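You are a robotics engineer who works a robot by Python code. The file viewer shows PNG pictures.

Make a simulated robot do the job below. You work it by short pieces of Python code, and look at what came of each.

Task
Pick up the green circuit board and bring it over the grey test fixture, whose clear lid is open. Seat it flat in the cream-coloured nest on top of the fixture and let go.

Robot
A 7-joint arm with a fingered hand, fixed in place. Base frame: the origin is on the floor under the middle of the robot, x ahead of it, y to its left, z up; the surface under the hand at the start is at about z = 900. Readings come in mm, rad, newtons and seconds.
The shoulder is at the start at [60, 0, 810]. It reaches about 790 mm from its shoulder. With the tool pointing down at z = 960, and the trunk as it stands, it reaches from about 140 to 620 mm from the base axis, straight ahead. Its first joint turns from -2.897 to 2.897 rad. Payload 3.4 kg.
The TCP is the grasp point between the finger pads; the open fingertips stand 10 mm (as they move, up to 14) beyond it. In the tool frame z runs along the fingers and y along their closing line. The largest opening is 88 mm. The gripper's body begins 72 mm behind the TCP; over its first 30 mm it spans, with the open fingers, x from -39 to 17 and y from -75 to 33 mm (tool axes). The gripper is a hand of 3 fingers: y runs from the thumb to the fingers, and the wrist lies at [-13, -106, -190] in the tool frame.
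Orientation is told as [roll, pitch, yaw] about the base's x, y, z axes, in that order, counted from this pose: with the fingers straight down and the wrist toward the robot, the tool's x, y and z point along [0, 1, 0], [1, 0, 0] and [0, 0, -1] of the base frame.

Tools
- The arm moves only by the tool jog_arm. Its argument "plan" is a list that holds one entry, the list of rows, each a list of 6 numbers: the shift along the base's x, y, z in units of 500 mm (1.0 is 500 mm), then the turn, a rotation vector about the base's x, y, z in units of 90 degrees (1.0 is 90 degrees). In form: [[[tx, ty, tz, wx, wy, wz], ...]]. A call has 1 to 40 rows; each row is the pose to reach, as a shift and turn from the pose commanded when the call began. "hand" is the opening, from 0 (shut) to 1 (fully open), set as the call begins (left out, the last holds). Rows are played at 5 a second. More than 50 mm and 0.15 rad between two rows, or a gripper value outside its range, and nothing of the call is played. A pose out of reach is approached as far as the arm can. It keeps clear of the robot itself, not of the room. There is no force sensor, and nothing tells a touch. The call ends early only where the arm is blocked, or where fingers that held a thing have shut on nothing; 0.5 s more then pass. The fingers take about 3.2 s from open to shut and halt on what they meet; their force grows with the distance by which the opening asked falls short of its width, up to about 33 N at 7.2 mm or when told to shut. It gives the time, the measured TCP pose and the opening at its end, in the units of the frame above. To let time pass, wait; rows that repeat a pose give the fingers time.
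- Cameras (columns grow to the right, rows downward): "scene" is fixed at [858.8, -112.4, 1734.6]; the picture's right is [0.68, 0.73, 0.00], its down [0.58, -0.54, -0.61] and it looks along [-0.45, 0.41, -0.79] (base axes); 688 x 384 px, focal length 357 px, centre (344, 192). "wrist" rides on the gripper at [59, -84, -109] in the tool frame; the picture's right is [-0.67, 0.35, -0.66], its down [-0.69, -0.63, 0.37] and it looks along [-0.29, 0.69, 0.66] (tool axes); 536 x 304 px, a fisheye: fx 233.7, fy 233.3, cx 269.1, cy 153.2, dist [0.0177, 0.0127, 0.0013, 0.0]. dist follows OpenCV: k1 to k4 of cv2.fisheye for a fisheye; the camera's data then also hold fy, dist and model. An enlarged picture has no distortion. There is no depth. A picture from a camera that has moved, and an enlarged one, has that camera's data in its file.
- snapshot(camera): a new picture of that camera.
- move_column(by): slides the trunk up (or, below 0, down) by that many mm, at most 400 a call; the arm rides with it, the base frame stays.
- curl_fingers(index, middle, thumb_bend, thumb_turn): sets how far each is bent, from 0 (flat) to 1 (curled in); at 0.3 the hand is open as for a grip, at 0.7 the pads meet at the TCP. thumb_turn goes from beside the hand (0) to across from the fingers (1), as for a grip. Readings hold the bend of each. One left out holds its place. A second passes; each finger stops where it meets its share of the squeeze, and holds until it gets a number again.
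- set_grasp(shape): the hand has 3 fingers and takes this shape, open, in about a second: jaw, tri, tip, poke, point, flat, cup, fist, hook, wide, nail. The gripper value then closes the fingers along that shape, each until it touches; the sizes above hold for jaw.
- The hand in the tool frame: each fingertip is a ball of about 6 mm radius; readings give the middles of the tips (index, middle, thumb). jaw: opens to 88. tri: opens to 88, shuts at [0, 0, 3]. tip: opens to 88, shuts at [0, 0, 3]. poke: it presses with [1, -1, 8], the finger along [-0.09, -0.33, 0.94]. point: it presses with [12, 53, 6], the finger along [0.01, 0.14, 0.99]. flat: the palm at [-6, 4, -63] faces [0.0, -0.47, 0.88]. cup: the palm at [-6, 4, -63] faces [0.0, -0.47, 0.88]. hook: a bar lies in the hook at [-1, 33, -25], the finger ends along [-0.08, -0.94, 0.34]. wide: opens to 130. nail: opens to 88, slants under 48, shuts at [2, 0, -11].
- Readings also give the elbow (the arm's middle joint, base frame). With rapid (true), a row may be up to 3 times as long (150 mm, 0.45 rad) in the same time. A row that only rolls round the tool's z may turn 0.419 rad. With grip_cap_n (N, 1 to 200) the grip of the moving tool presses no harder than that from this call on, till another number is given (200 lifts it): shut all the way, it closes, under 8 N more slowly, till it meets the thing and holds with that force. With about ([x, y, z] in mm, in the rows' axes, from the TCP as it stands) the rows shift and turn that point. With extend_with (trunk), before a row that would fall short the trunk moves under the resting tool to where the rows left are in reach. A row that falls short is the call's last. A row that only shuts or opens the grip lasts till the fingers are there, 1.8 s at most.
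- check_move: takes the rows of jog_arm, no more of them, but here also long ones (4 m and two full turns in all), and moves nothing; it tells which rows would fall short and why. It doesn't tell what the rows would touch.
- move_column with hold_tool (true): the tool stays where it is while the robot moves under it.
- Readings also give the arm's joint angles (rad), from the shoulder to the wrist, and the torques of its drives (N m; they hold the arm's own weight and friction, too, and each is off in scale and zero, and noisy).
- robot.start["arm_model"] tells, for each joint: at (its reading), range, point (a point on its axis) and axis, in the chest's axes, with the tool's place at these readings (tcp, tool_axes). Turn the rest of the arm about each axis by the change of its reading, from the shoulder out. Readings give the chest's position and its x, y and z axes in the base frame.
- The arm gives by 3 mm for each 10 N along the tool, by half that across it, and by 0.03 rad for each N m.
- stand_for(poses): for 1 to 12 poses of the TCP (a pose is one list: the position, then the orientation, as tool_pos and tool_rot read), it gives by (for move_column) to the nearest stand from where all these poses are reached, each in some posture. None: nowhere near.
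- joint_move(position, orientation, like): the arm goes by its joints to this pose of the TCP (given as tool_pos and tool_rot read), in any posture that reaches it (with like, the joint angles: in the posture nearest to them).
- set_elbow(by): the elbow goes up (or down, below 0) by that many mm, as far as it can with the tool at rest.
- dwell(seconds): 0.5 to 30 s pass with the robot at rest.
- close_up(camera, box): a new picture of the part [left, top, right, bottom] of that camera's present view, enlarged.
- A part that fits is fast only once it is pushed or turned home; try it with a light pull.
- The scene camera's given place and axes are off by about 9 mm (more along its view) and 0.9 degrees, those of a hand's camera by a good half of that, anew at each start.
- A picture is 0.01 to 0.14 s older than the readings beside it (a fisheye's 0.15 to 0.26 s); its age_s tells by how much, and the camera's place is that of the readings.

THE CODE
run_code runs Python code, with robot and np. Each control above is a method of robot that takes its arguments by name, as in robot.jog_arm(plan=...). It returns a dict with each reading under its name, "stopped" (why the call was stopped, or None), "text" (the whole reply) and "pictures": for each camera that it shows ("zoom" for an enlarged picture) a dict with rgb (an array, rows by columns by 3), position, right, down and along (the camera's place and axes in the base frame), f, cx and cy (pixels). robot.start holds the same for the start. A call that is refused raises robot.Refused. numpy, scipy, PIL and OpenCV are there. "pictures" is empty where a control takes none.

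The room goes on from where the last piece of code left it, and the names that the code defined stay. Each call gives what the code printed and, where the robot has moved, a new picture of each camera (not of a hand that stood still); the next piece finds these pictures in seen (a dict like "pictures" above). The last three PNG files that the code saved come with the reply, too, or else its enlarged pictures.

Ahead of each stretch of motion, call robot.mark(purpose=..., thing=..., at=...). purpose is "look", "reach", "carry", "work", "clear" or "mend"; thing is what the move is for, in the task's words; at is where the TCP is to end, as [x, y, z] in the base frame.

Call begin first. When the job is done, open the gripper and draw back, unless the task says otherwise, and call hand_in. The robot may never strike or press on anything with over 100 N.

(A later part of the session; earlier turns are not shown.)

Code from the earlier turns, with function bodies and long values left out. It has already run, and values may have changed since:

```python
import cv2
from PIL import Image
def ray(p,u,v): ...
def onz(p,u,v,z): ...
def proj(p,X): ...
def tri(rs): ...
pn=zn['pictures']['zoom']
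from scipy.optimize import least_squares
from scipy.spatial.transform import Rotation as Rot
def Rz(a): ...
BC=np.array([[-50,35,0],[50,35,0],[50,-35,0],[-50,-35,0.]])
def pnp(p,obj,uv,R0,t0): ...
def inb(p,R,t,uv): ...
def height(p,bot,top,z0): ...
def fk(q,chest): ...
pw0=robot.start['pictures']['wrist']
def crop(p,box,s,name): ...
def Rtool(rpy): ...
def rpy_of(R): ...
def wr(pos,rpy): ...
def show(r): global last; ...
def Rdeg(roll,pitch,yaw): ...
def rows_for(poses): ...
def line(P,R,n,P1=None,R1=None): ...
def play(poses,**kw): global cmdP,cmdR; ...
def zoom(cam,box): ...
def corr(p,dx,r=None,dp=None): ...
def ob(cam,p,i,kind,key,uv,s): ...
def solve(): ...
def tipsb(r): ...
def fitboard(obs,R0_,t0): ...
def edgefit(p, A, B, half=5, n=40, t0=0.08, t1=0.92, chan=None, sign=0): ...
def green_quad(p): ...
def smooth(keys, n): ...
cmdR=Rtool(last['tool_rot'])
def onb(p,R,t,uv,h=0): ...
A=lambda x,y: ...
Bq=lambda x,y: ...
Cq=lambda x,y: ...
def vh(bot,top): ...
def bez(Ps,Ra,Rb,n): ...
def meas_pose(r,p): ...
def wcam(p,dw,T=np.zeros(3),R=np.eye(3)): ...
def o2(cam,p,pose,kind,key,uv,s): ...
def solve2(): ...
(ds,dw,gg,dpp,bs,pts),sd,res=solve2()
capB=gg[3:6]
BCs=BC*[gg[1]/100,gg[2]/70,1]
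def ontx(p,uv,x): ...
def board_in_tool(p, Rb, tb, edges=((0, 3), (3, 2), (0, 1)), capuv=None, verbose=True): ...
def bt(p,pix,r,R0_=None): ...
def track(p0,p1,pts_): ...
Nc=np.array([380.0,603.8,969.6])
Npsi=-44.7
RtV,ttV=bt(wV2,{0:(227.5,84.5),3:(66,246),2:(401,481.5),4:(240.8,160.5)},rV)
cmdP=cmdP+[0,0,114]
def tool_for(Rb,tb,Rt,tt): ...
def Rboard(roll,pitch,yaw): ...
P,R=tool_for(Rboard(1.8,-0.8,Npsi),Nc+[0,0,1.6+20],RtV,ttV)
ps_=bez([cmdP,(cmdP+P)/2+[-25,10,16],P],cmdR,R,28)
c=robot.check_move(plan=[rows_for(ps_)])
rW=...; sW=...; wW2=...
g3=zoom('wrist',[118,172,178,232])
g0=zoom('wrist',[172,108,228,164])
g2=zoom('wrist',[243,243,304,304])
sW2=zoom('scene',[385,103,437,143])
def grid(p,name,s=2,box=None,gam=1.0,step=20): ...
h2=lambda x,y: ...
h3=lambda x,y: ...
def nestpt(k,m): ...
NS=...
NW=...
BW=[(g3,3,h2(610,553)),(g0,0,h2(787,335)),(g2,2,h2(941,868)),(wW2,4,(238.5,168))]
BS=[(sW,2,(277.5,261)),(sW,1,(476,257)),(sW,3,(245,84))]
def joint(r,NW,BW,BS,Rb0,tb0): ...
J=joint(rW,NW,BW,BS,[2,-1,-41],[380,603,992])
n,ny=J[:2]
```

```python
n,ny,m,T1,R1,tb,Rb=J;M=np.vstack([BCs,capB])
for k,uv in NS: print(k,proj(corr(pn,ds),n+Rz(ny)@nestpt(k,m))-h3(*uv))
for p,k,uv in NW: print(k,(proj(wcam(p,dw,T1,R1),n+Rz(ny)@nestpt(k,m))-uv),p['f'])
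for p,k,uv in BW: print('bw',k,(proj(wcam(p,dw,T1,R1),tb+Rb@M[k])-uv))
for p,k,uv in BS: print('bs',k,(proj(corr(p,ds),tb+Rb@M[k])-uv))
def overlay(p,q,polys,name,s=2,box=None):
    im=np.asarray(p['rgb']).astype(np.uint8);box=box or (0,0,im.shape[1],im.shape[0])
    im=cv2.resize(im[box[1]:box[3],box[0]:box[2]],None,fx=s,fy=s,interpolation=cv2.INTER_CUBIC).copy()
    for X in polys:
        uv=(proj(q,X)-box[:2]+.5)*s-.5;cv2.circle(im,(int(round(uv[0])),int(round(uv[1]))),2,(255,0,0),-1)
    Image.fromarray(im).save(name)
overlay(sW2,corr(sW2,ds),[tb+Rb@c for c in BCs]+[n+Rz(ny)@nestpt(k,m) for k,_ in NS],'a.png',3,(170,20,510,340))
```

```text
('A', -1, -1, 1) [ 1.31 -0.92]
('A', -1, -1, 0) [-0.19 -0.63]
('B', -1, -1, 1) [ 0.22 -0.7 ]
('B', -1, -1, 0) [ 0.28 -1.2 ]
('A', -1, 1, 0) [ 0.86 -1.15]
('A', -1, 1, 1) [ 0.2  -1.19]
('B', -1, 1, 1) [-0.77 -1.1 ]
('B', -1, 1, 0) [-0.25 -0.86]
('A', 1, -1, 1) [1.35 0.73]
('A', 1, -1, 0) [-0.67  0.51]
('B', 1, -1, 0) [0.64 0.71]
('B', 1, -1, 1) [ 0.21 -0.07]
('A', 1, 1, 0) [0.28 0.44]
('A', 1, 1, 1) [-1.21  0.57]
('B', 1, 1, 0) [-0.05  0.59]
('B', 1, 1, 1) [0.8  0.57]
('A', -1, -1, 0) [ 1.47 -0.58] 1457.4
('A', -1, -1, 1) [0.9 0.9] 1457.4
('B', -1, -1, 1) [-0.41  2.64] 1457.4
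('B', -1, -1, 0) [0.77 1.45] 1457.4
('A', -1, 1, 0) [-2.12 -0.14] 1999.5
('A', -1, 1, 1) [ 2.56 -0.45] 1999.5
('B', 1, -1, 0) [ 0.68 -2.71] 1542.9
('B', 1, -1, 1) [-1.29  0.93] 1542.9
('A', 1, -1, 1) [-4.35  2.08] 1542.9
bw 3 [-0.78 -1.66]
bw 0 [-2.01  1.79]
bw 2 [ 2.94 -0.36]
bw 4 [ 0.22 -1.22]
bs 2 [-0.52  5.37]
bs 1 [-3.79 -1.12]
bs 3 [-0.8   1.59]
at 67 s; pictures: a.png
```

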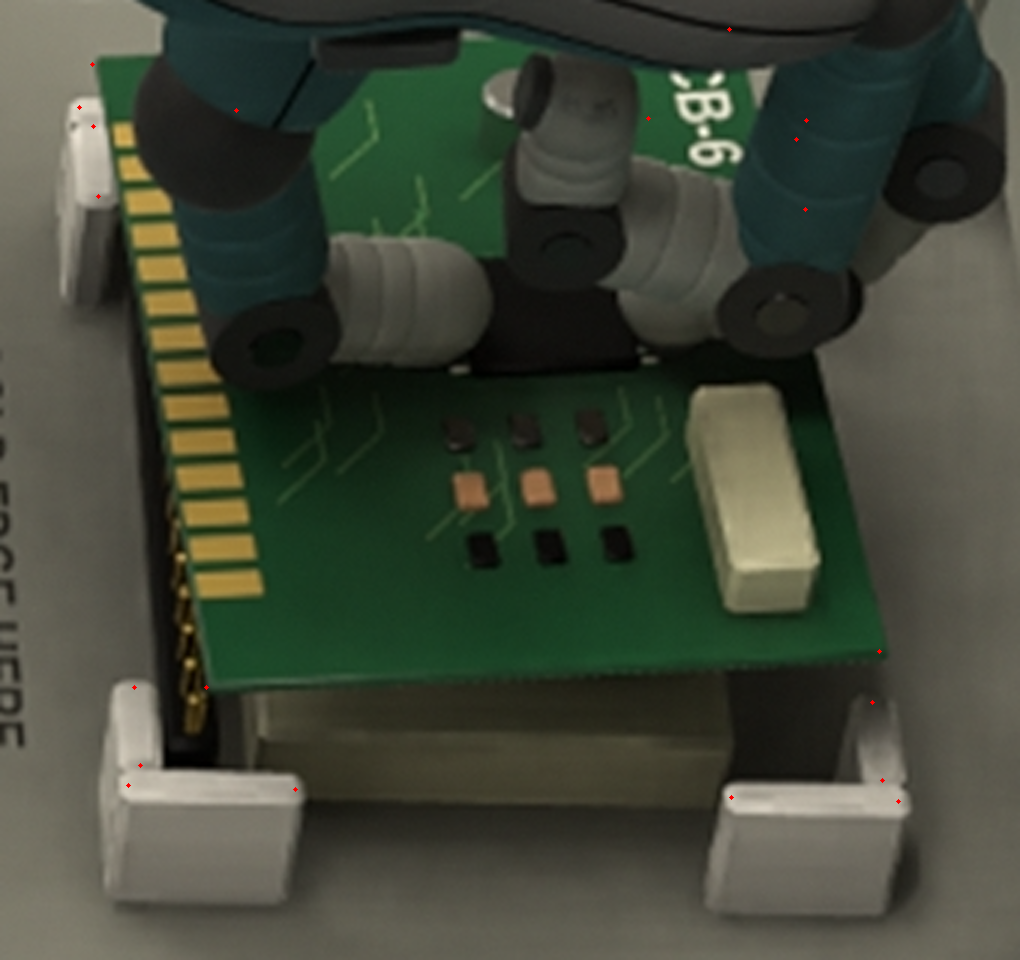

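```python
h3b=lambda x,y:(170+x/3-.33,20+y/3-.33)
BS=[(sW2,2,h3b(211,681)),(sW2,1,h3b(885,649)),(sW2,3,h3b(96,58))]
for W in (69.5,70):
    BCs=BC*[1,W/70,1]
    J=joint(rW,NW,BW,BS,[2,-1,-41],[380,603,992])
print(cmdP,np.degrees(rpy_of(cmdR)))
```

```text
nest [377.49 607.85 972.47] -44.83900106786955 [53.83 38.81 22.73 40.18 38.97 50.72] dpose [-2.16  0.45 -3.65  0.06  0.   -0.05] maxres [2.05 2.3  2.38 2.76]
board rel. guide tops [ 3.43 -2.69 16.28] [ 2.35 -0.73  3.9 ]
corners [[-48.8, 28.5, 17.1], [50.9, 35.4, 18.3], [55.7, -33.9, 15.5], [-44.1, -40.7, 14.2]]
nest [377.03 608.51 971.76] -44.84168980872285 [53.88 38.85 22.76 40.23 39.   50.77] dpose [-2.72  1.07 -4.2   0.08 -0.04 -0.06] maxres [2.1  2.33 2.36 2.62]
board rel. guide tops [ 3.39 -2.54 16.16] [ 2.05 -0.78  3.89]
corners [[-48.9, 29.0, 16.7], [50.9, 35.7, 18.1], [55.7, -34.0, 15.6], [-44.1, -40.8, 14.2]]
[387.12 608.45 987.41] [ 6.9  -4.63 46.37]
at 67 s; pictures: none, as the robot has not moved
```

```python
BCs=BC*[1,69.8/70,1]
def correction(J,h,roll,pitch):
    n,ny,m,T1,R1,tb,Rb=J
    D=Rz(ny)@Rboard(roll,pitch,0)@Rb.T
    Tn=n+[0,0,h]+D@(T1-tb)
    return cmdP+(Tn-T1),D@cmdR
P,R=correction(J,4.8,2.2,0.3)
print(P,np.degrees(rpy_of(R)),np.linalg.norm(wr(P,rpy_of(R))-[59.8,1.8,1113.1]),np.linalg.norm(wr(cmdP,rpy_of(cmdR))-[59.8,1.8,1113.1]))
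ps_=line(P,R,6)
c=robot.check_move(plan=[rows_for(ps_)]);print(c['text'])
if 'every row is in reach' in c['text']:
    r=play(ps_);rX=last
    wX2=zoom('wrist',[140,90,350,300]);sX=zoom('scene',[385,103,437,143])
    x3=zoom('wrist',[122,175,182,235]);x0=zoom('wrist',[182,102,238,158]);x2=zoom('wrist',[255,243,316,304])
    Image.fromarray(np.hstack([np.asarray(p['rgb']).astype(np.uint8) for p in (x3,x0,x2)])).save('a.png')
    grid(sX,'b.png',3,(170,20,510,340));grid(wX2,'c.png',2)
```

```text
[386.81 612.25 976.04] [ 7.99 -4.72 42.4 ] 566.7840922014257 565.855988579339
every row is in reach
fingertips at the last pose, as now bent (base frame): [[396.0, 620.0, 988.0], [393.0, 598.0, 1025.0], [377.0, 601.0, 987.0]]
stopped None | t 68.4 pos [389.3, 613.1, 974.4] rot deg [ 7.91 -4.81 42.57] w 12.5
  bend [0.73, 1.0, 0.5, 1.0] tips [[1.3, 11.4, -10.3], [-8.1, -2.0, -50.0], [1.4, -14.9, -11.3]]
  q [-1.283, 1.267, -0.717, 0.562, 0.67, 0.698, 0.227] tau [-0.53, -14.57, -1.81, -4.16, 0.07, -0.58, -0.01] elbow [156.0, 236.9, 1167.4] chest [-0.6, 2.4, 1113.1]
  tips base [[397.1, 620.1, 985.7], [394.9, 598.0, 1022.5], [377.8, 602.3, 984.5]]
at 68 s; pictures: scene, wrist, a.png, b.png, c.png
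```

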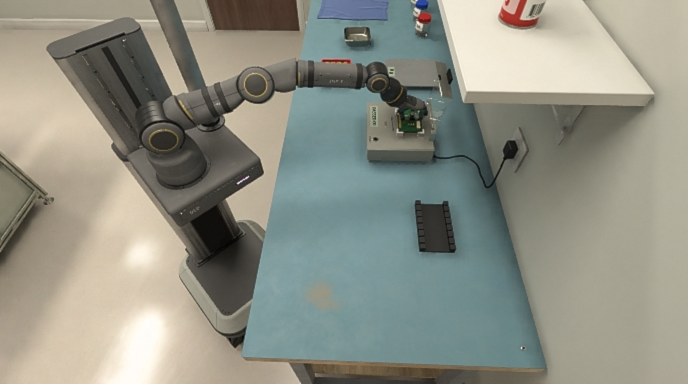

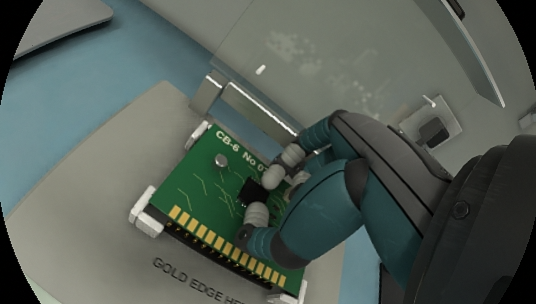

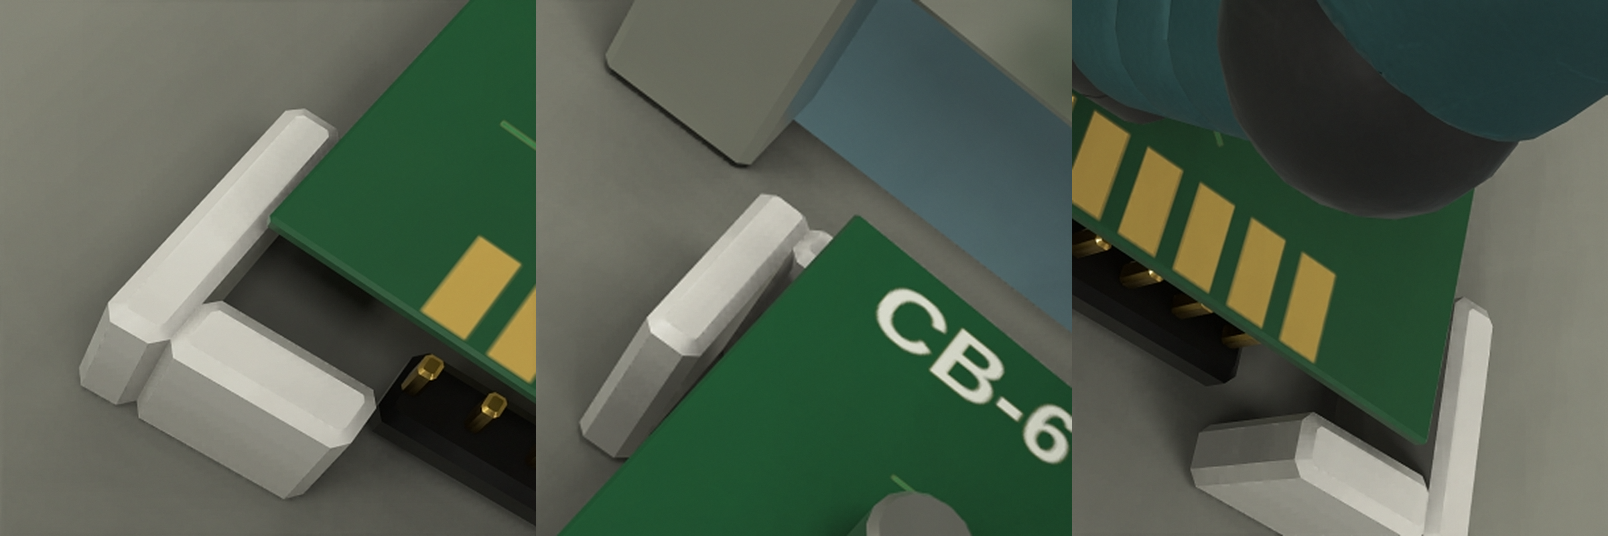

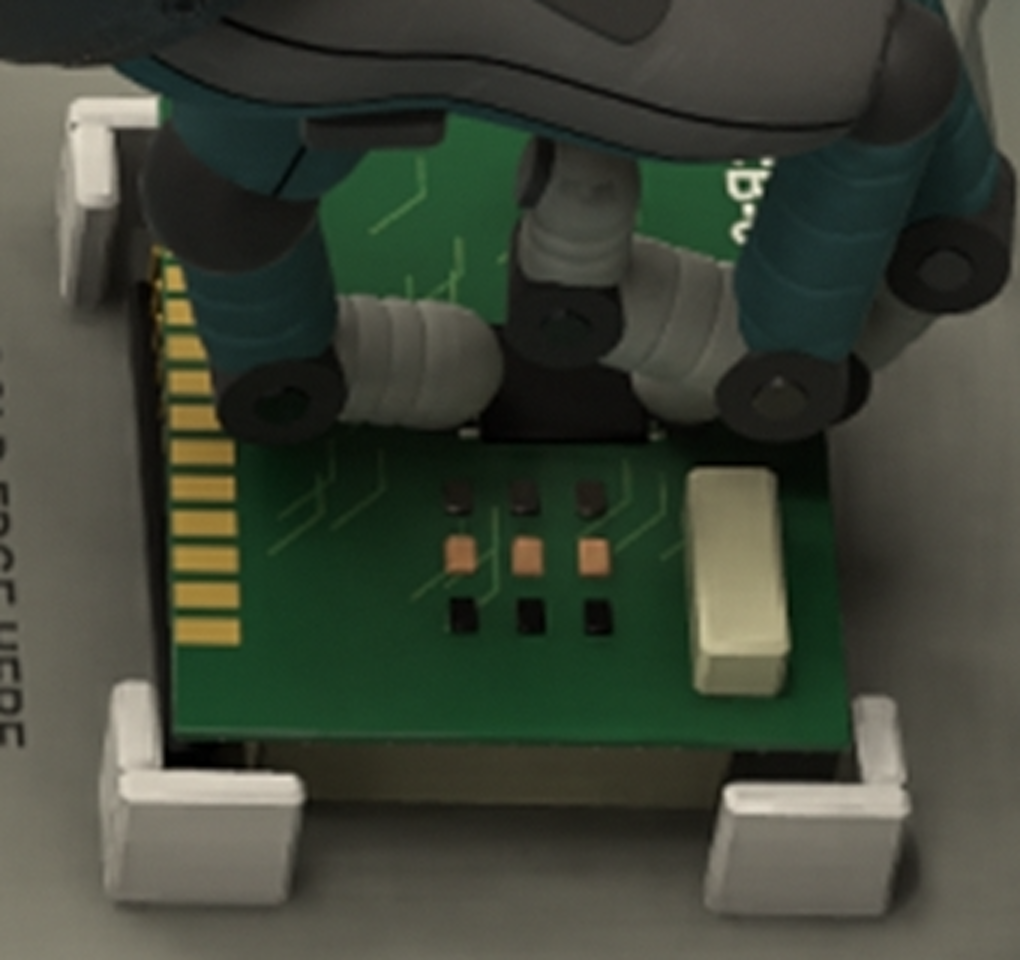

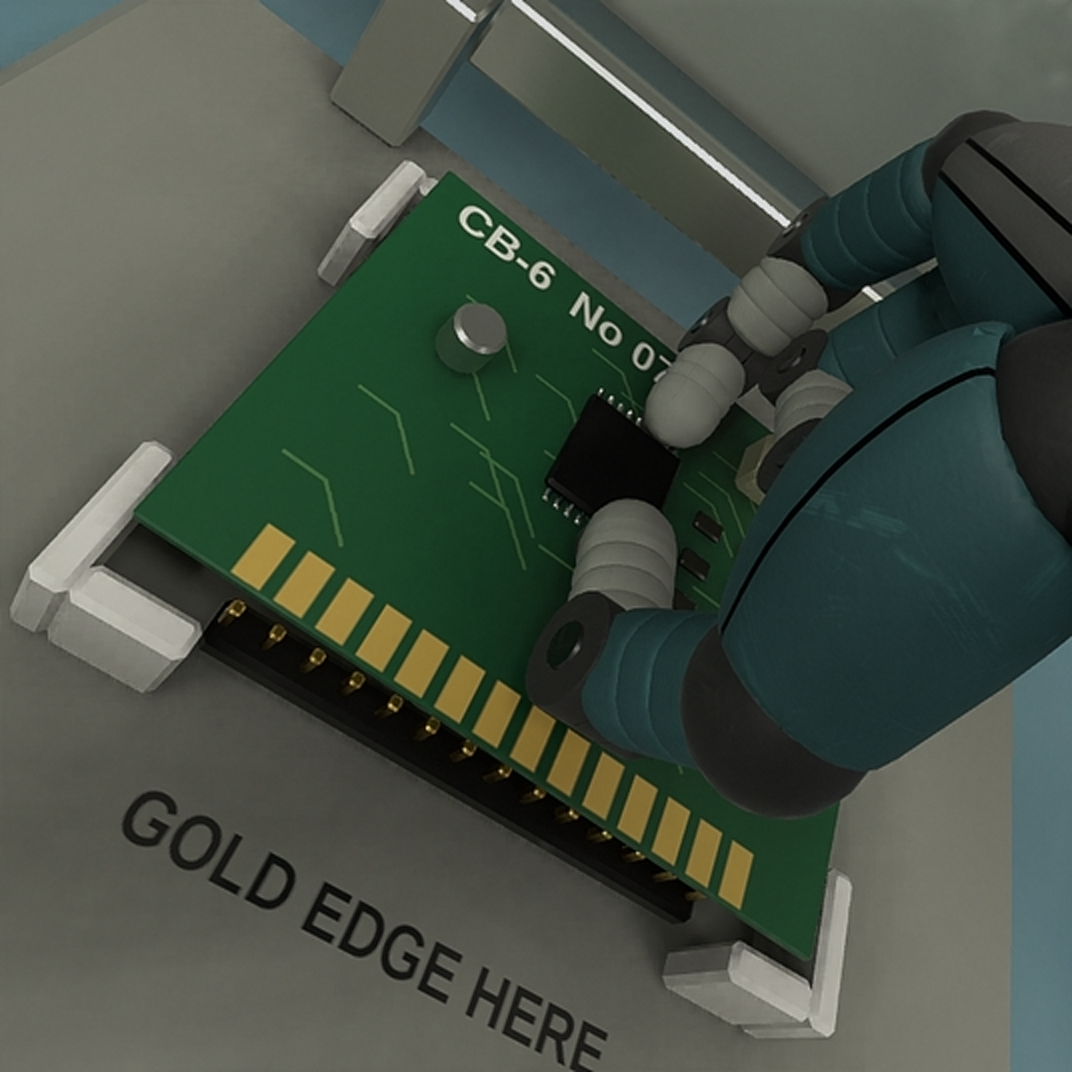

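```python
NW=[(x3,('A',-1,-1,0),(314,122)),(x3,('A',-1,-1,1),(140,318)),(x3,('B',-1,-1,1),(201,326)),(x3,('B',-1,-1,0),(355,415)),
(x0,('A',-1,1,0),(143,333)),(x0,('A',-1,1,1),(253,206)),(x2,('B',1,-1,0),(242,444)),(x2,('B',1,-1,1),(353,508)),(x2,('A',1,-1,0),(407,314)),(wX2,('A',1,-1,1),h2(826,1014))]
BW=[(x3,3,(270,218)),(x0,0,(321,213)),(x2,2,(356,441)),(wX2,4,h2(481,327))]
BS=[(sX,2,h3b(173,727)),(sX,1,h3b(852,738)),(sX,3,h3b(159,96))]
J=joint(rX,NW,BW,BS,[2,-1,-45],[380,603,978])
RtX,ttX=bt(wX2,{0:h2(450,170),3:h2(136,513),2:h2(811,957),4:h2(481,327)},rX)
```

```text
nest [377.59 607.63 972.64] -44.828042270064856 [53.73 38.91 22.9  40.07 38.91 50.62] dpose [-3.18  0.83 -2.64  0.05 -0.   -0.12] maxres [1.99 2.51 2.63 5.71]
board rel. guide tops [-0.43  1.27  4.29] [ 2.46  0.3  -2.09]
corners [[-49.1, 37.9, 6.0], [50.8, 34.3, 5.5], [48.3, -35.4, 2.5], [-51.7, -31.7, 3.1]]
board in tool [ 2.62 -7.21 -0.63] [ 1.83 -7.84 -4.09] res [ 0.01  0.17 -0.42 -0.06  0.01 -0.23  0.51  0.17]
board in base [  2.29   0.7  -46.59] [381.66 608.01 979.11]
tips in board [[1.6, 18.9, 7.0], [15.7, 3.6, 44.5], [1.2, -7.4, 6.8]]
at 68 s; pictures: none, as the robot has not moved
```

```python
P,R=correction(J,3.0,1.5,0.0)
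ps_=line(P,R,4)
c=robot.check_move(plan=[rows_for(ps_)]);print(c['text'])
def looks():
    w2=zoom('wrist',[140,90,350,300]);s=zoom('scene',[385,103,437,143])
    a=zoom('wrist',[122,175,182,235]);b=zoom('wrist',[182,102,238,158]);c=zoom('wrist',[255,243,316,304])
    Image.fromarray(np.hstack([np.asarray(p['rgb']).astype(np.uint8) for p in (a,b,c)])).save('a.png')
    grid(s,'b.png',3,(170,20,510,340));grid(w2,'c.png',2);return w2,s,a,b,c
if 'every row is in reach' in c['text']:
    r=play(ps_);rY=last
    wY2,sY,y3,y0,y2=looks()
```

```text
every row is in reach
fingertips at the last pose, as now bent (base frame): [[395.0, 619.0, 986.0], [393.0, 598.0, 1024.0], [376.0, 600.0, 986.0]]
stopped None | t 69.8 pos [386.3, 612.7, 974.5] rot deg [ 7.62 -3.78 44.52] w 12.5
  bend [0.73, 1.0, 0.5, 1.0] tips [[1.3, 11.4, -10.3], [-8.1, -2.0, -50.0], [1.4, -14.9, -11.3]]
  q [-1.251, 1.288, -0.698, 0.501, 0.675, 0.737, 0.197] tau [0.49, -13.91, -1.95, -4.42, 0.04, -0.42, 0.07] elbow [162.0, 237.0, 1162.1] chest [-0.6, 2.4, 1113.1]
  tips base [[394.0, 620.1, 985.6], [392.9, 598.6, 1022.7], [375.2, 601.7, 984.9]]
at 70 s; pictures: scene, wrist, a.png, b.png, c.png
```

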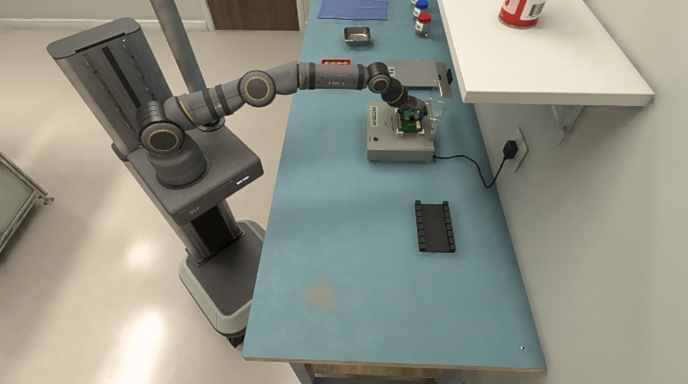

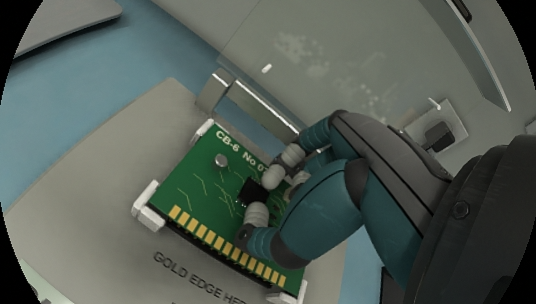

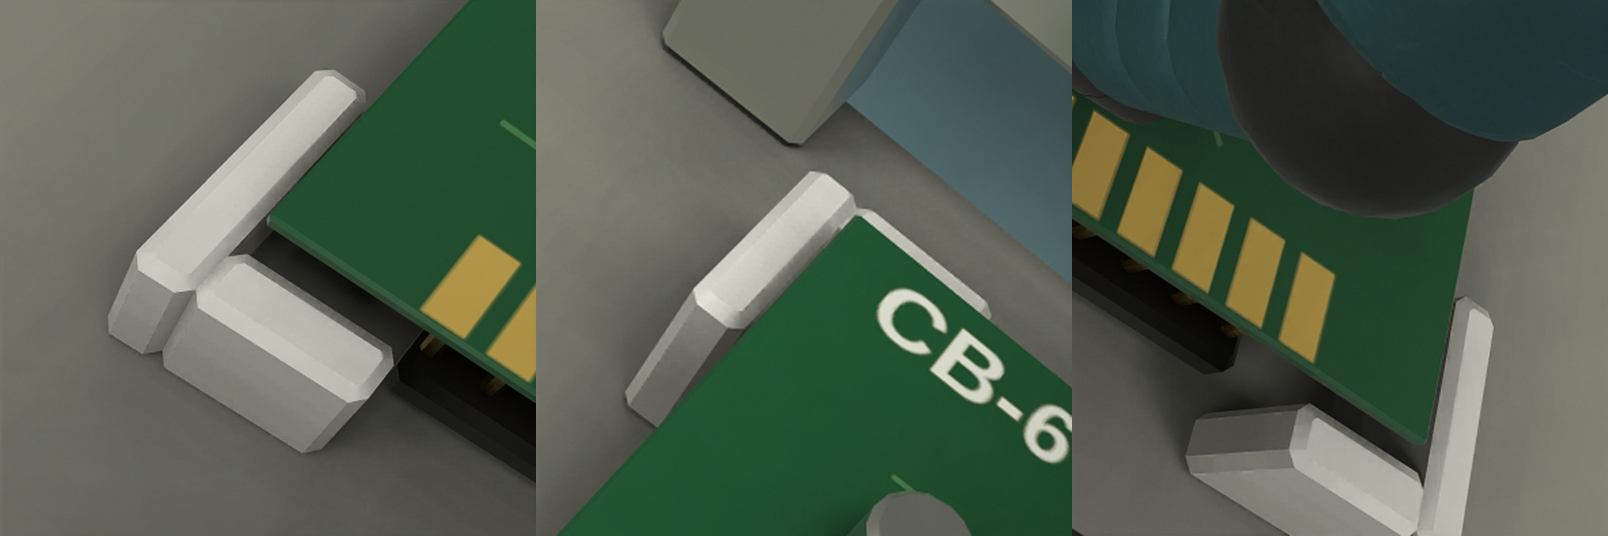

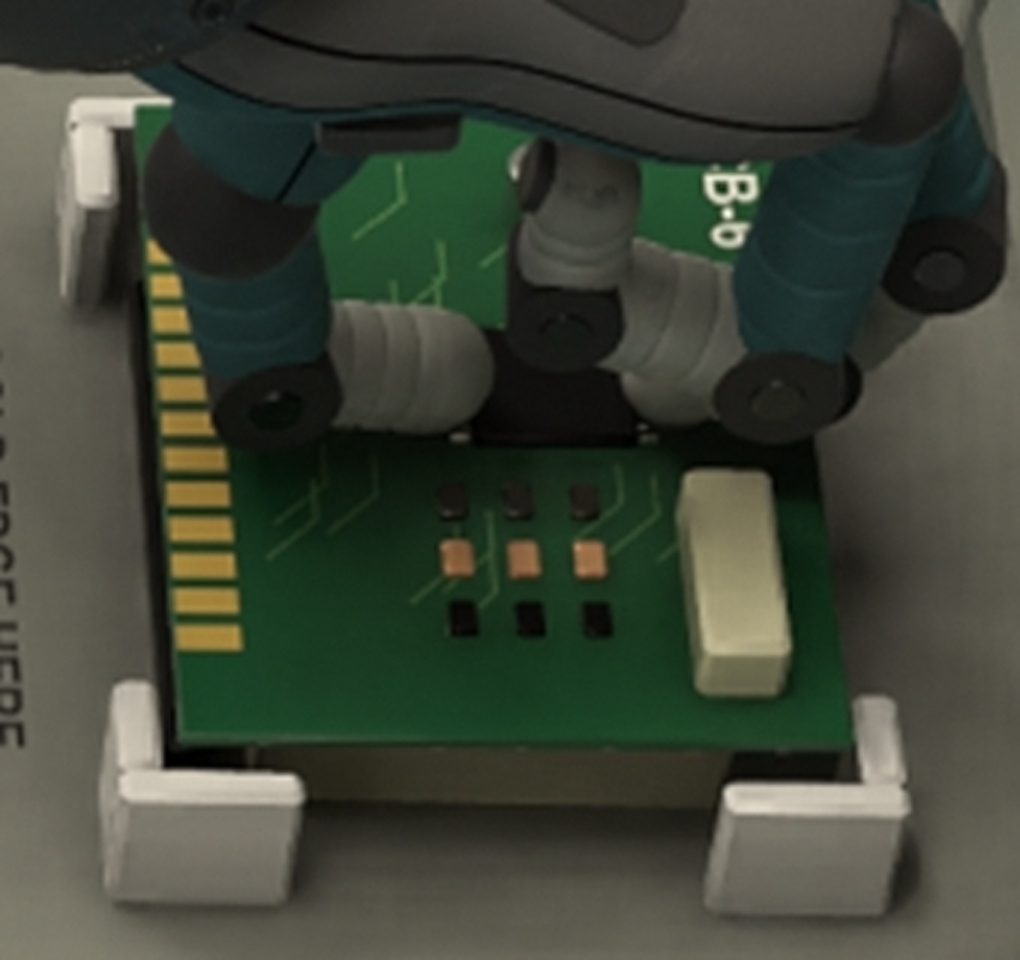

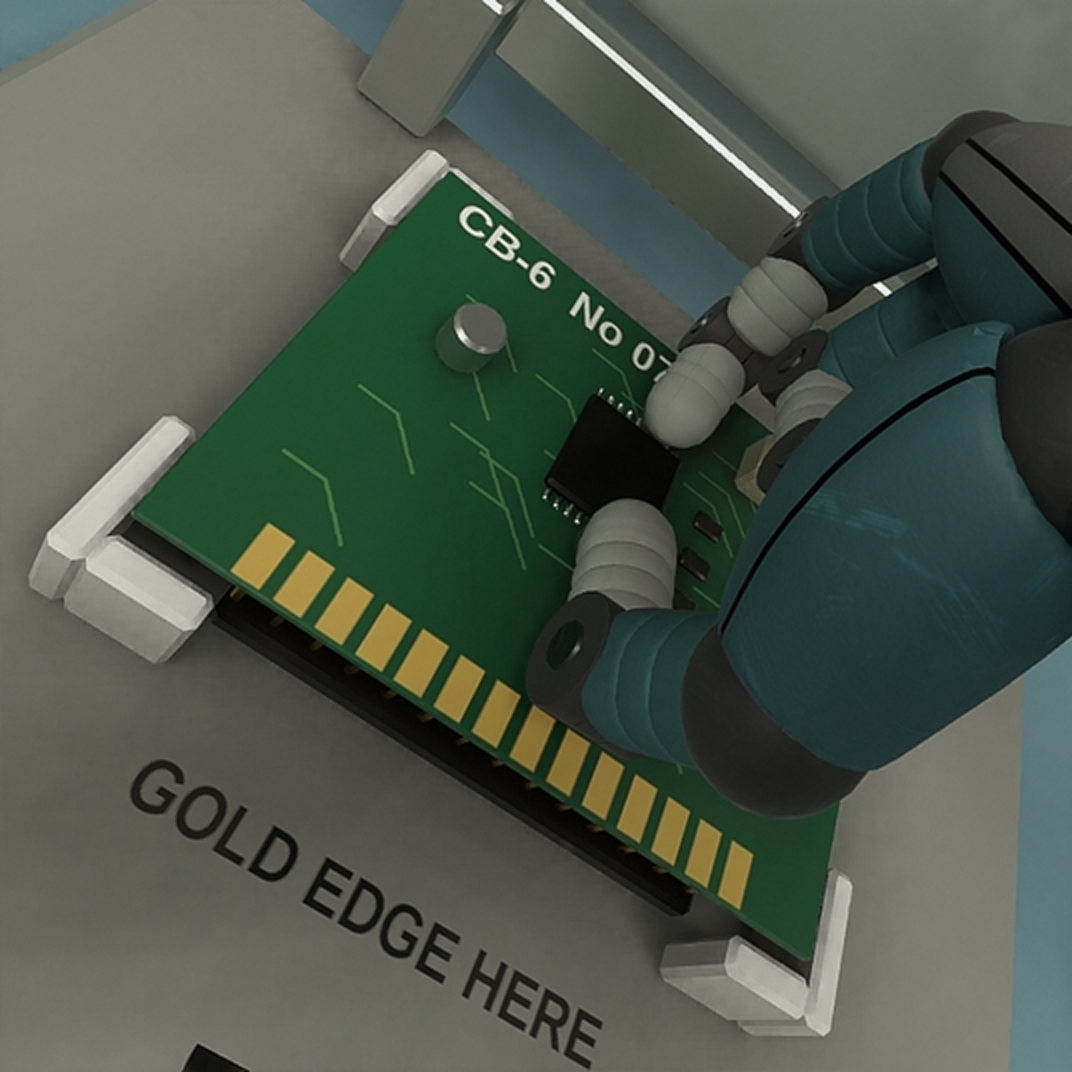

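```python
NW=[(y3,('A',-1,-1,0),(342,83)),(y3,('A',-1,-1,1),(167,267)),(y3,('B',-1,-1,1),(225,278)),(y3,('B',-1,-1,0),(372,371)),
(y0,('A',-1,1,0),(188,305)),(y0,('A',-1,1,1),(301,184)),(y2,('B',1,-1,0),(238,435)),(y2,('B',1,-1,1),(348,502)),(y2,('A',1,-1,0),(408,314)),(wY2,('A',1,-1,1),h2(823,1011))]
BW=[(y3,3,(269.5,217.5)),(y0,0,(321,213)),(y2,2,(356,441)),(wY2,4,h2(481,327))]
BS=[(sY,2,h3b(179,733)),(sY,1,h3b(854,739)),(sY,3,h3b(134,106))]
J=joint(rY,NW,BW,BS,[2,-1,-45],[380,603,978])
n,ny,m,T1,R1,tb,Rb=J
rel=Rz(ny).T@(tb-n);yawerr=Rot.from_matrix(Rz(ny).T@Rb).as_euler('xyz',degrees=True)[2]
if np.hypot(*rel[:2])<1 and abs(yawerr)<0.6:
    P,R=correction(J,-4.6,1.0,0.0)
    robot.mark(purpose='carry',thing='green circuit board',at=[float(x) for x in P])
    ps_=line(P,R,6)
    c=robot.check_move(plan=[rows_for(ps_)]);print(c['text'])
    if 'every row is in reach' in c['text']:
        r=play(ps_);rZ=last
        wZ2,sZ,z3_,z0_,z2_=looks()
```

```text
nest [377.92 607.21 973.12] -44.8138106304707 [53.68 38.86 22.89 39.96 38.94 50.58] dpose [-2.8  -0.58 -2.92  0.15  0.05 -0.19] maxres [2.5  2.7  2.98 6.28]
board rel. guide tops [-0.83 -0.05  3.01] [ 1.56 -0.11 -0.34]
corners [[-50.6, 35.1, 3.9], [49.4, 34.5, 4.1], [49.0, -35.2, 2.2], [-51.0, -34.6, 2.0]]
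every row is in reach
fingertips at the last pose, as now bent (base frame): [[395.0, 619.0, 978.0], [394.0, 597.0, 1016.0], [376.0, 600.0, 979.0]]
stopped None | t 71.4 pos [387.5, 612.6, 967.7] rot deg [ 7.56 -3.38 44.98] w 12.9
  bend [0.73, 1.0, 0.5, 1.0] tips [[1.3, 11.4, -10.3], [-8.1, -2.0, -50.0], [1.6, -12.8, -11.9]]
  q [-1.239, 1.304, -0.688, 0.485, 0.677, 0.74, 0.187] tau [0.44, -13.62, -1.54, -4.4, 0.03, -0.39, 0.06] elbow [164.2, 236.9, 1154.8] chest [-0.7, 2.4, 1113.2]
  tips base [[395.2, 620.2, 978.7], [394.4, 598.8, 1016.0], [377.9, 603.1, 978.9]]
at 71 s; pictures: scene, wrist, a.png, b.png, c.png
```

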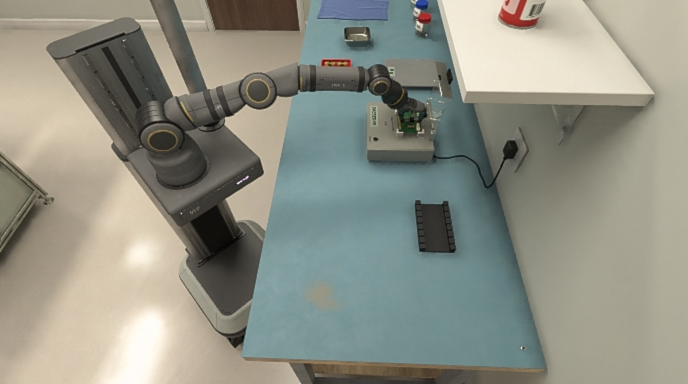

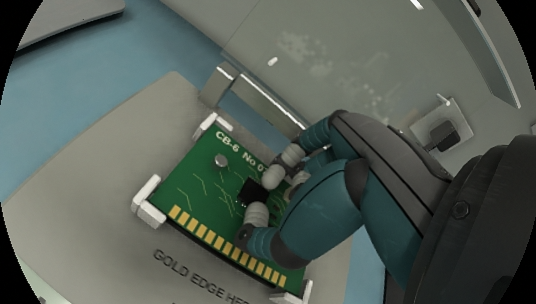

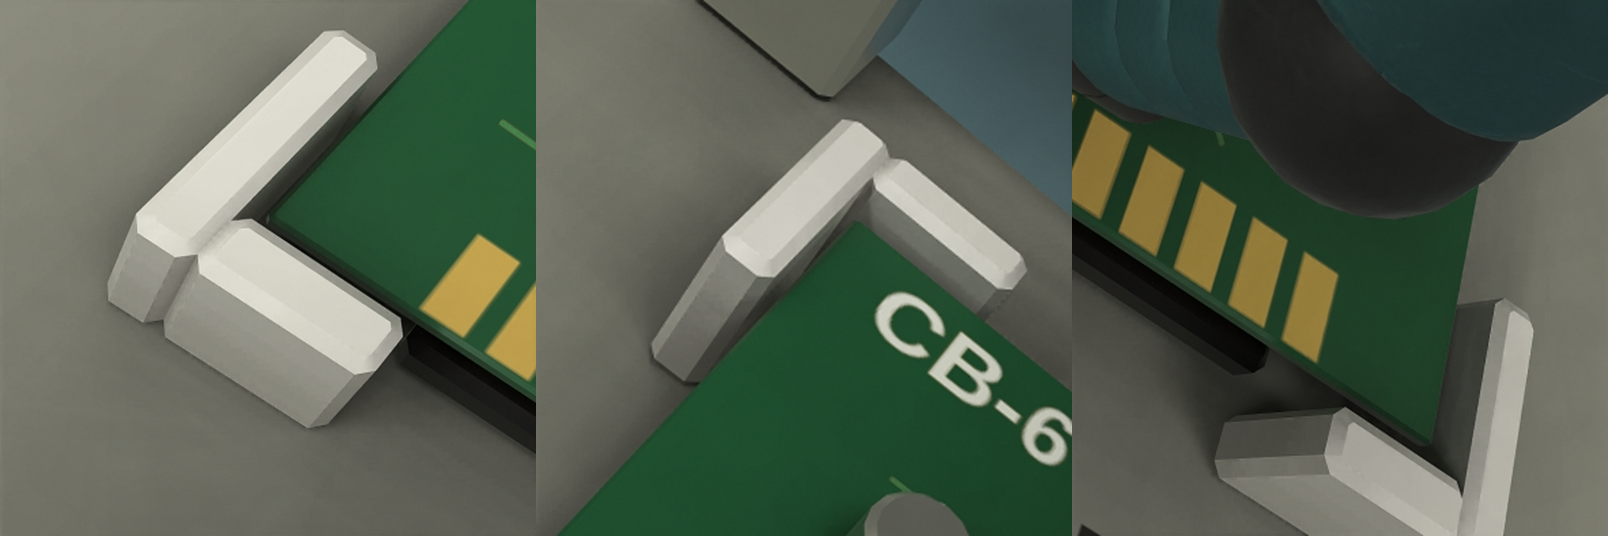

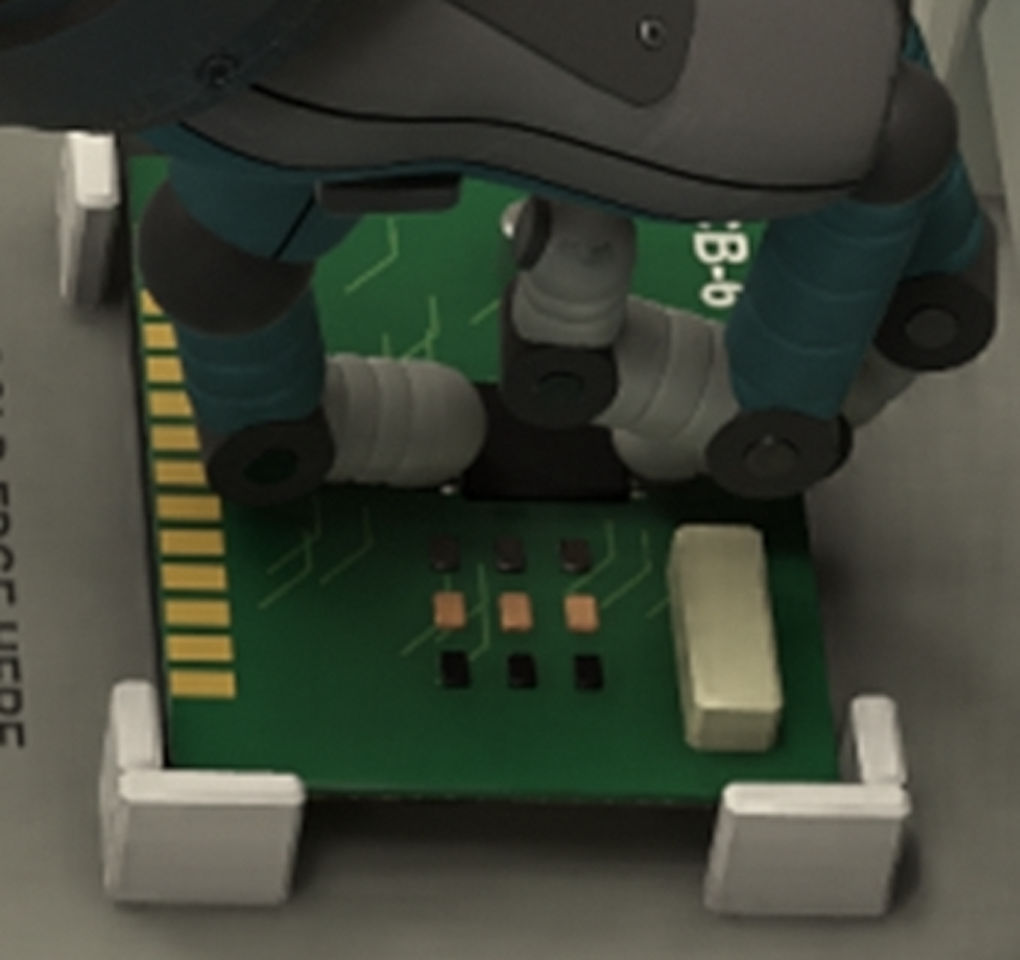

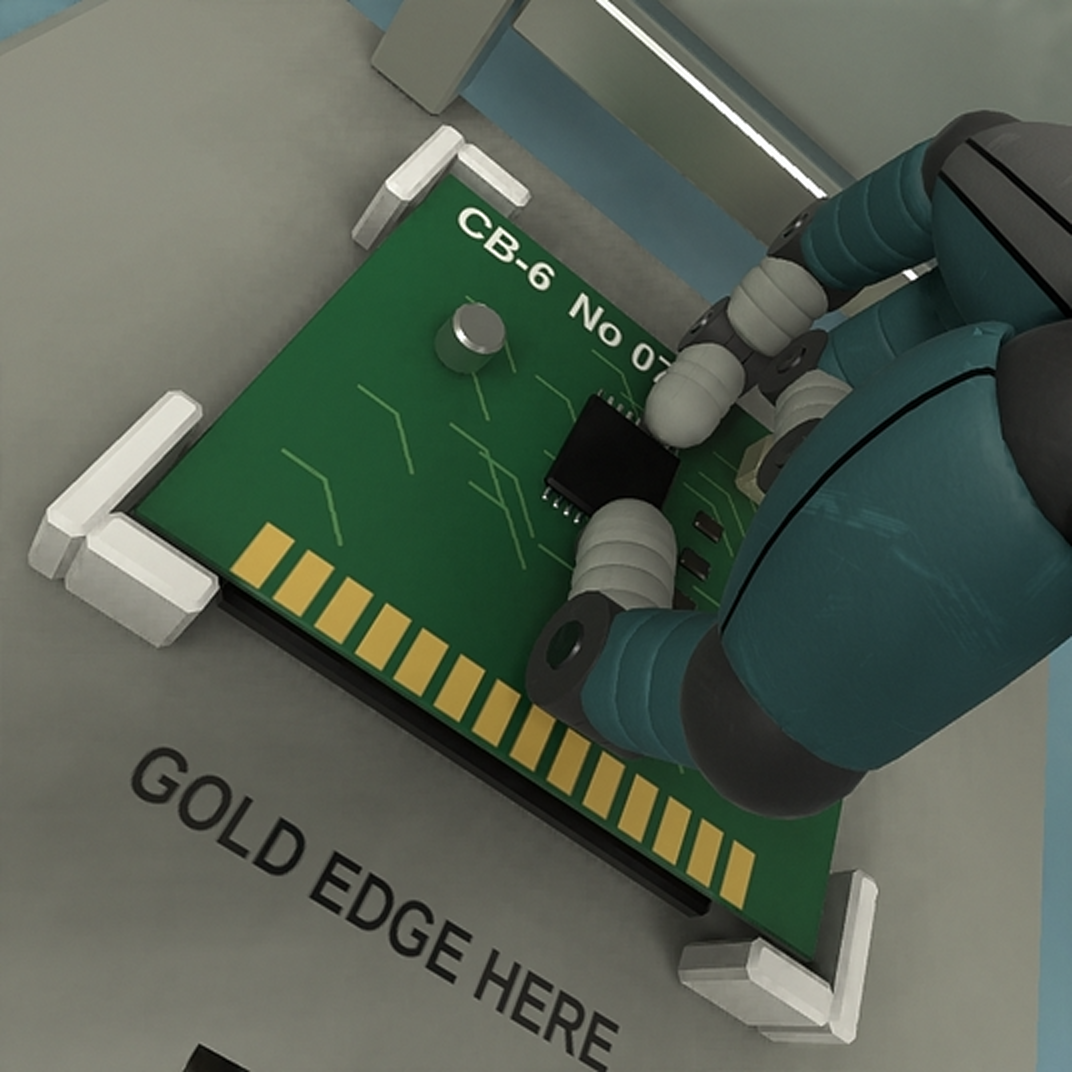

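```python
r=play([(cmdP+[0,0,-1.2],cmdR)])
Pend=cmdP+Rz(45)@[-130,0,130]
robot.mark(purpose='clear',thing='green circuit board',at=[float(x) for x in Pend])
r=play([(cmdP,cmdR)],hand=0.27)
wa=zoom('wrist',[140,90,350,300])
if r['gripper_width']>19:
    ps_=bez([cmdP,cmdP+[0,0,45],cmdP+Rz(45)@[-10,0,90],Pend],cmdR,cmdR,13)
    c=robot.check_move(plan=[rows_for(ps_)]);print(c['text'])
    if 'every row is in reach' in c['text']:
        r=play(ps_);rE2=last
        sE2=zoom('scene',[385,103,437,143])
        T,R=np.array(r['tool_pos']),Rtool(r['tool_rot'])
        cc=proj(wcam(pw0,dw,T,R),Nc);print(cc)
        wE2=zoom('wrist',[cc[0]-48,cc[1]-48,cc[0]+48,cc[1]+48])
        grid(wa,'a.png',1);grid(sE2,'b.png',3,(170,20,510,340));grid(wE2,'c.png',2)
```

```text
stopped None | t 71.9 pos [387.5, 610.8, 967.5] rot deg [ 7.56 -3.38 44.98] w 12.9
  bend [0.73, 1.0, 0.5, 1.0] tips [[1.3, 11.4, -10.3], [-8.1, -2.0, -50.0], [1.6, -12.8, -11.9]]
  q [-1.241, 1.3, -0.684, 0.496, 0.677, 0.735, 0.18] tau [-0.14, -12.9, -1.44, -2.94, -0.05, -0.14, -0.04] elbow [163.9, 238.1, 1157.0] chest [-0.8, 2.2, 1113.2]
  tips base [[395.2, 618.4, 978.5], [394.4, 597.0, 1015.8], [377.9, 601.3, 978.7]]
stopped None | t 73.1 pos [387.7, 610.6, 967.4] rot deg [ 7.62 -3.32 44.92] w 24.8
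  bend [0.71, 1.0, 0.5, 1.0] tips [[2.0, 16.8, -9.4], [-8.1, -2.0, -50.0], [1.4, -19.9, -12.1]]
  q [-1.241, 1.3, -0.684, 0.496, 0.677, 0.737, 0.18] tau [0.05, -12.15, -1.33, -3.35, -0.02, 0.12, 0.01] elbow [163.9, 238.1, 1157.0] chest [-0.7, 2.2, 1113.2]
  tips base [[398.7, 622.6, 977.9], [394.6, 596.8, 1015.7], [373.3, 595.9, 978.4]]
every row is in reach
fingertips at the last pose, as now bent (base frame): [[307.0, 531.0, 1108.0], [302.0, 505.0, 1145.0], [282.0, 504.0, 1107.0]]
stopped None | t 76.7 pos [296.8, 520.3, 1096.5] rot deg [ 7.56 -3.44 45.03] w 24.1
  bend [0.7, 0.93, 0.5, 1.0] tips [[1.3, 18.1, -9.6], [-6.9, -4.3, -40.2], [2.0, -17.8, -12.0]]
  q [-1.777, 0.585, -0.888, 1.438, 0.552, 0.621, 0.063] tau [0.55, -9.17, -2.38, -5.14, 0.1, -0.4, 0.01] elbow [52.9, 165.9, 1319.1] chest [-1.0, 2.1, 1113.5]
  tips base [[309.1, 532.7, 1107.3], [300.7, 507.0, 1135.1], [283.4, 507.5, 1107.6]]
[236.6  168.41]
at 77 s; pictures: scene, wrist, a.png, b.png, c.png
```

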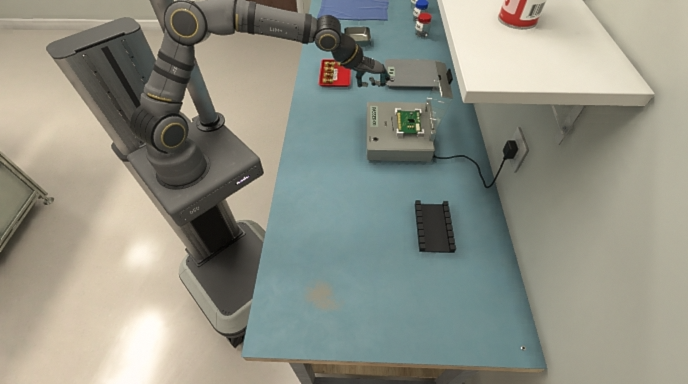

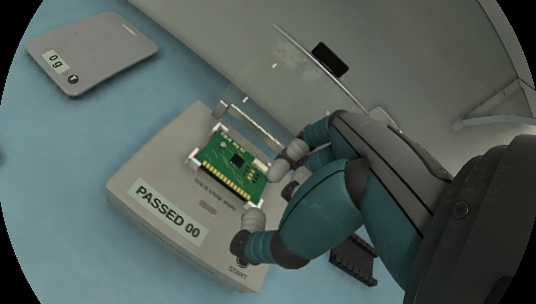

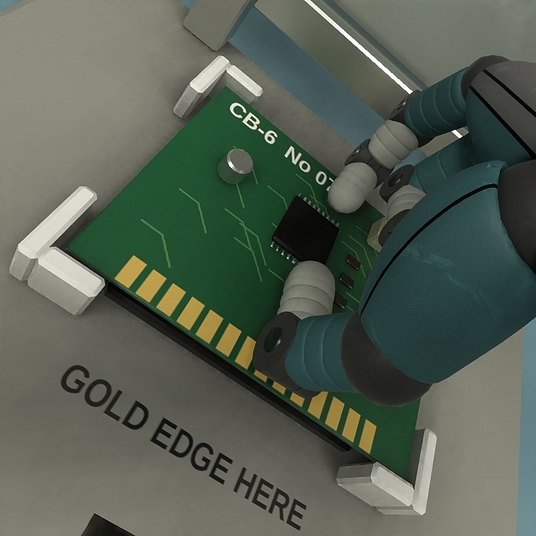

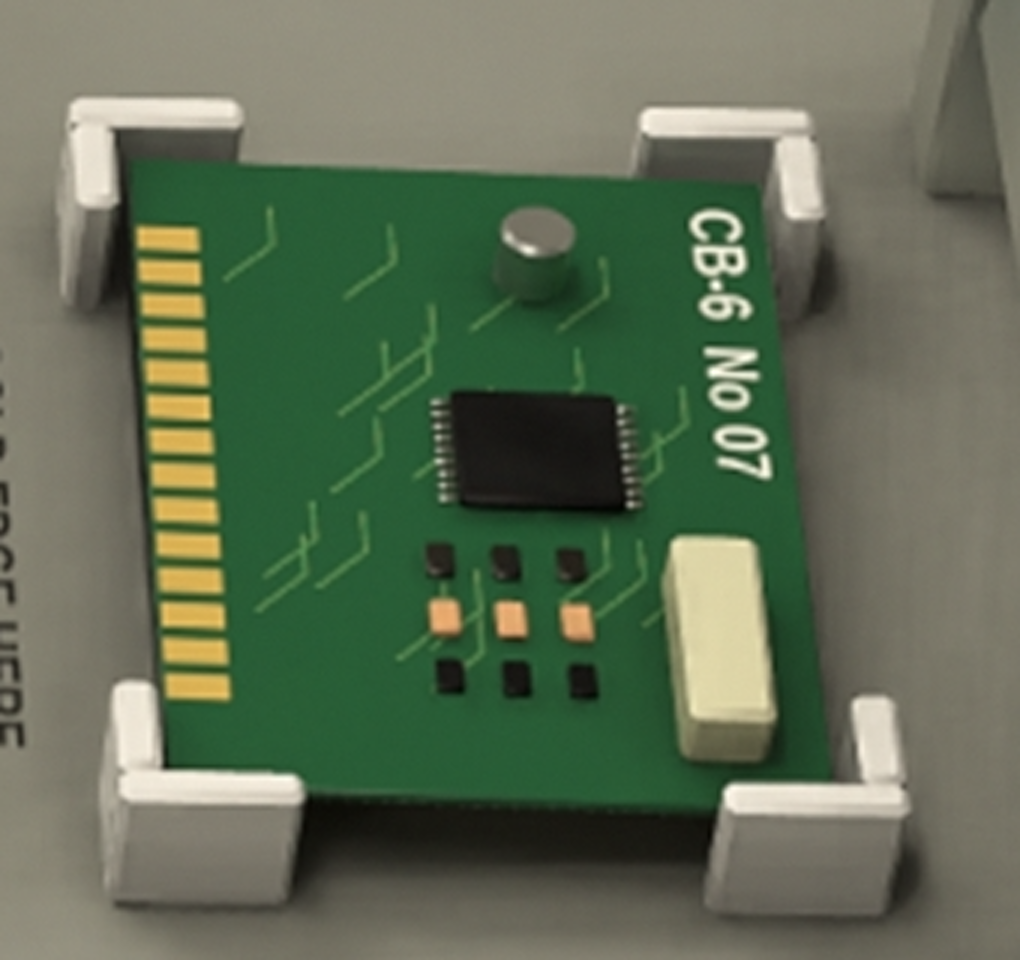

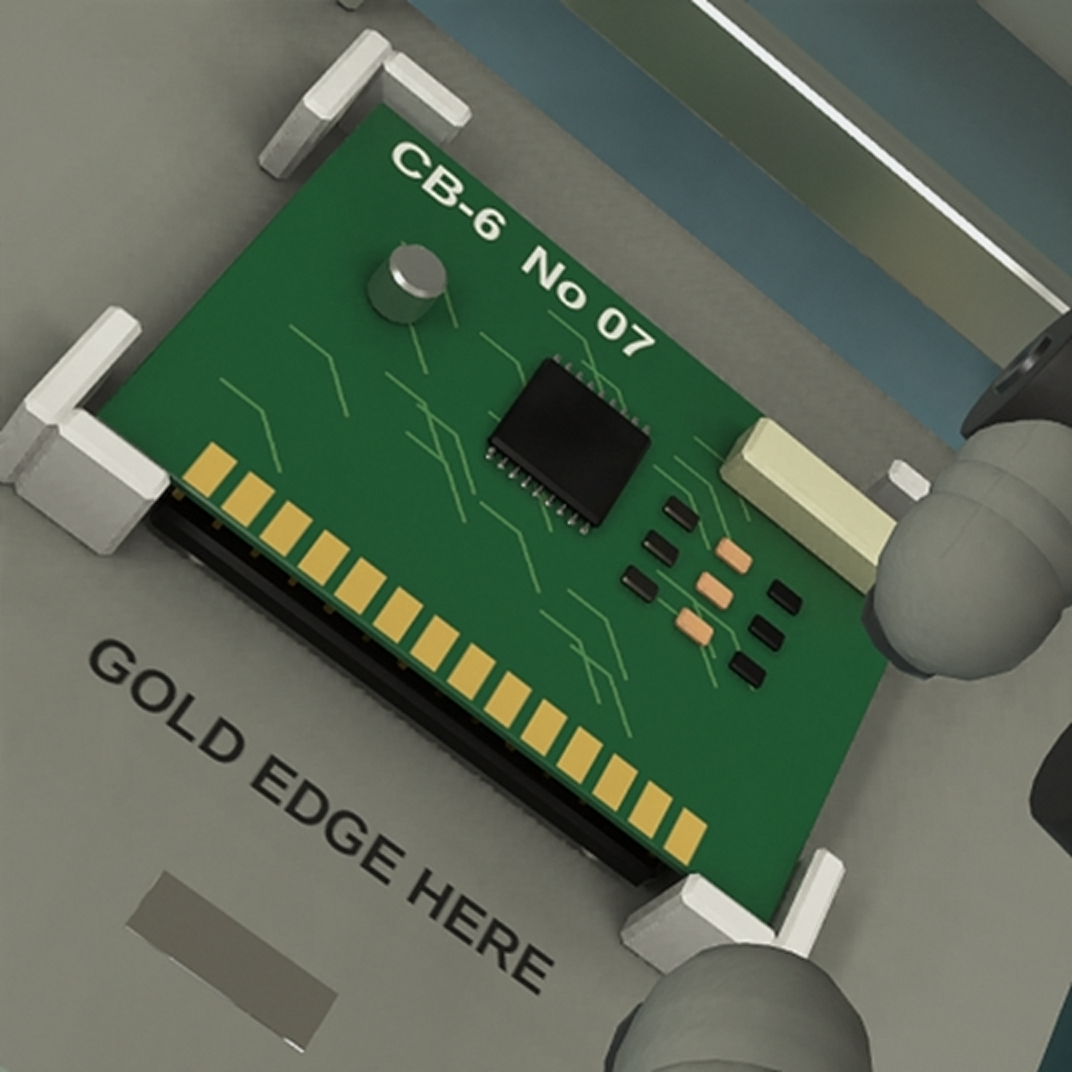

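```python
NW=[(wE2,('A',-1,-1,0),h2(128,316)),(wE2,('A',-1,-1,1),h2(43,408)),(wE2,('B',-1,-1,1),h2(73,421)),(wE2,('B',-1,-1,0),h2(158,483)),
(wE2,('A',-1,1,0),h2(317,103)),(wE2,('A',-1,1,1),h2(380,38)),(wE2,('B',-1,1,1),h2(395,62)),(wE2,('B',-1,1,0),h2(462,115)),(wE2,('B',1,-1,0),h2(694,886)),(wE2,('A',1,-1,0),h2(832,857))]
BW=[(wE2,0,h2(381,100)),(wE2,3,h2(97,415)),(wE2,4,h2(419,269))]
BS=[(sE2,0,h3b(759,184)),(sE2,3,h3b(128,158)),(sE2,4,h3b(538,229))]
J=joint(rE2,NW,BW,BS,[0,0,-45],[380,603,970])
# pedestal from the earlier unobstructed views
n,ny,m=J[:3]
def fped(x):
    res=[]
    for (su,sv),uv in [((-1,-1),(224,210)),((-1,1),(664,217)),((1,1),(724,706)),((1,-1),(268,695))]:
        res+=list(proj(corr(pn,ds),n+Rz(ny)@[su*x[0],sv*x[1],x[2]])-h3(*uv))
    return res
s=least_squares(fped,[39,24,-6]);print('pedestal',s.x,s.fun)
e1=zoom('wrist',[183,145,233,195]);e2=zoom('wrist',[225,172,275,222])
grid(e1,'a.png',2,gam=0.6);grid(e2,'b.png',2,gam=0.6)
```

```text
nest [378.99 605.55 974.76] -44.81551766338757 [53.43 38.72 22.57 40.28 38.63 50.21] dpose [-0.14 -1.74 -2.49  0.09 -0.14 -0.11] maxres [1.02 1.17 1.24 1.64]
board rel. guide tops [ 1.44  0.05 -3.14] [-1.42 -0.5  -0.4 ]
corners [[-48.3, 35.3, -4.4], [51.7, 34.6, -3.6], [51.2, -35.2, -1.8], [-48.8, -34.5, -2.7]]
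pedestal [38.55 24.07 -5.35] [ 0.3  -0.2  -0.15  0.12 -0.1  -0.35 -0.55  0.34]
at 77 s; pictures: a.png, b.png
```

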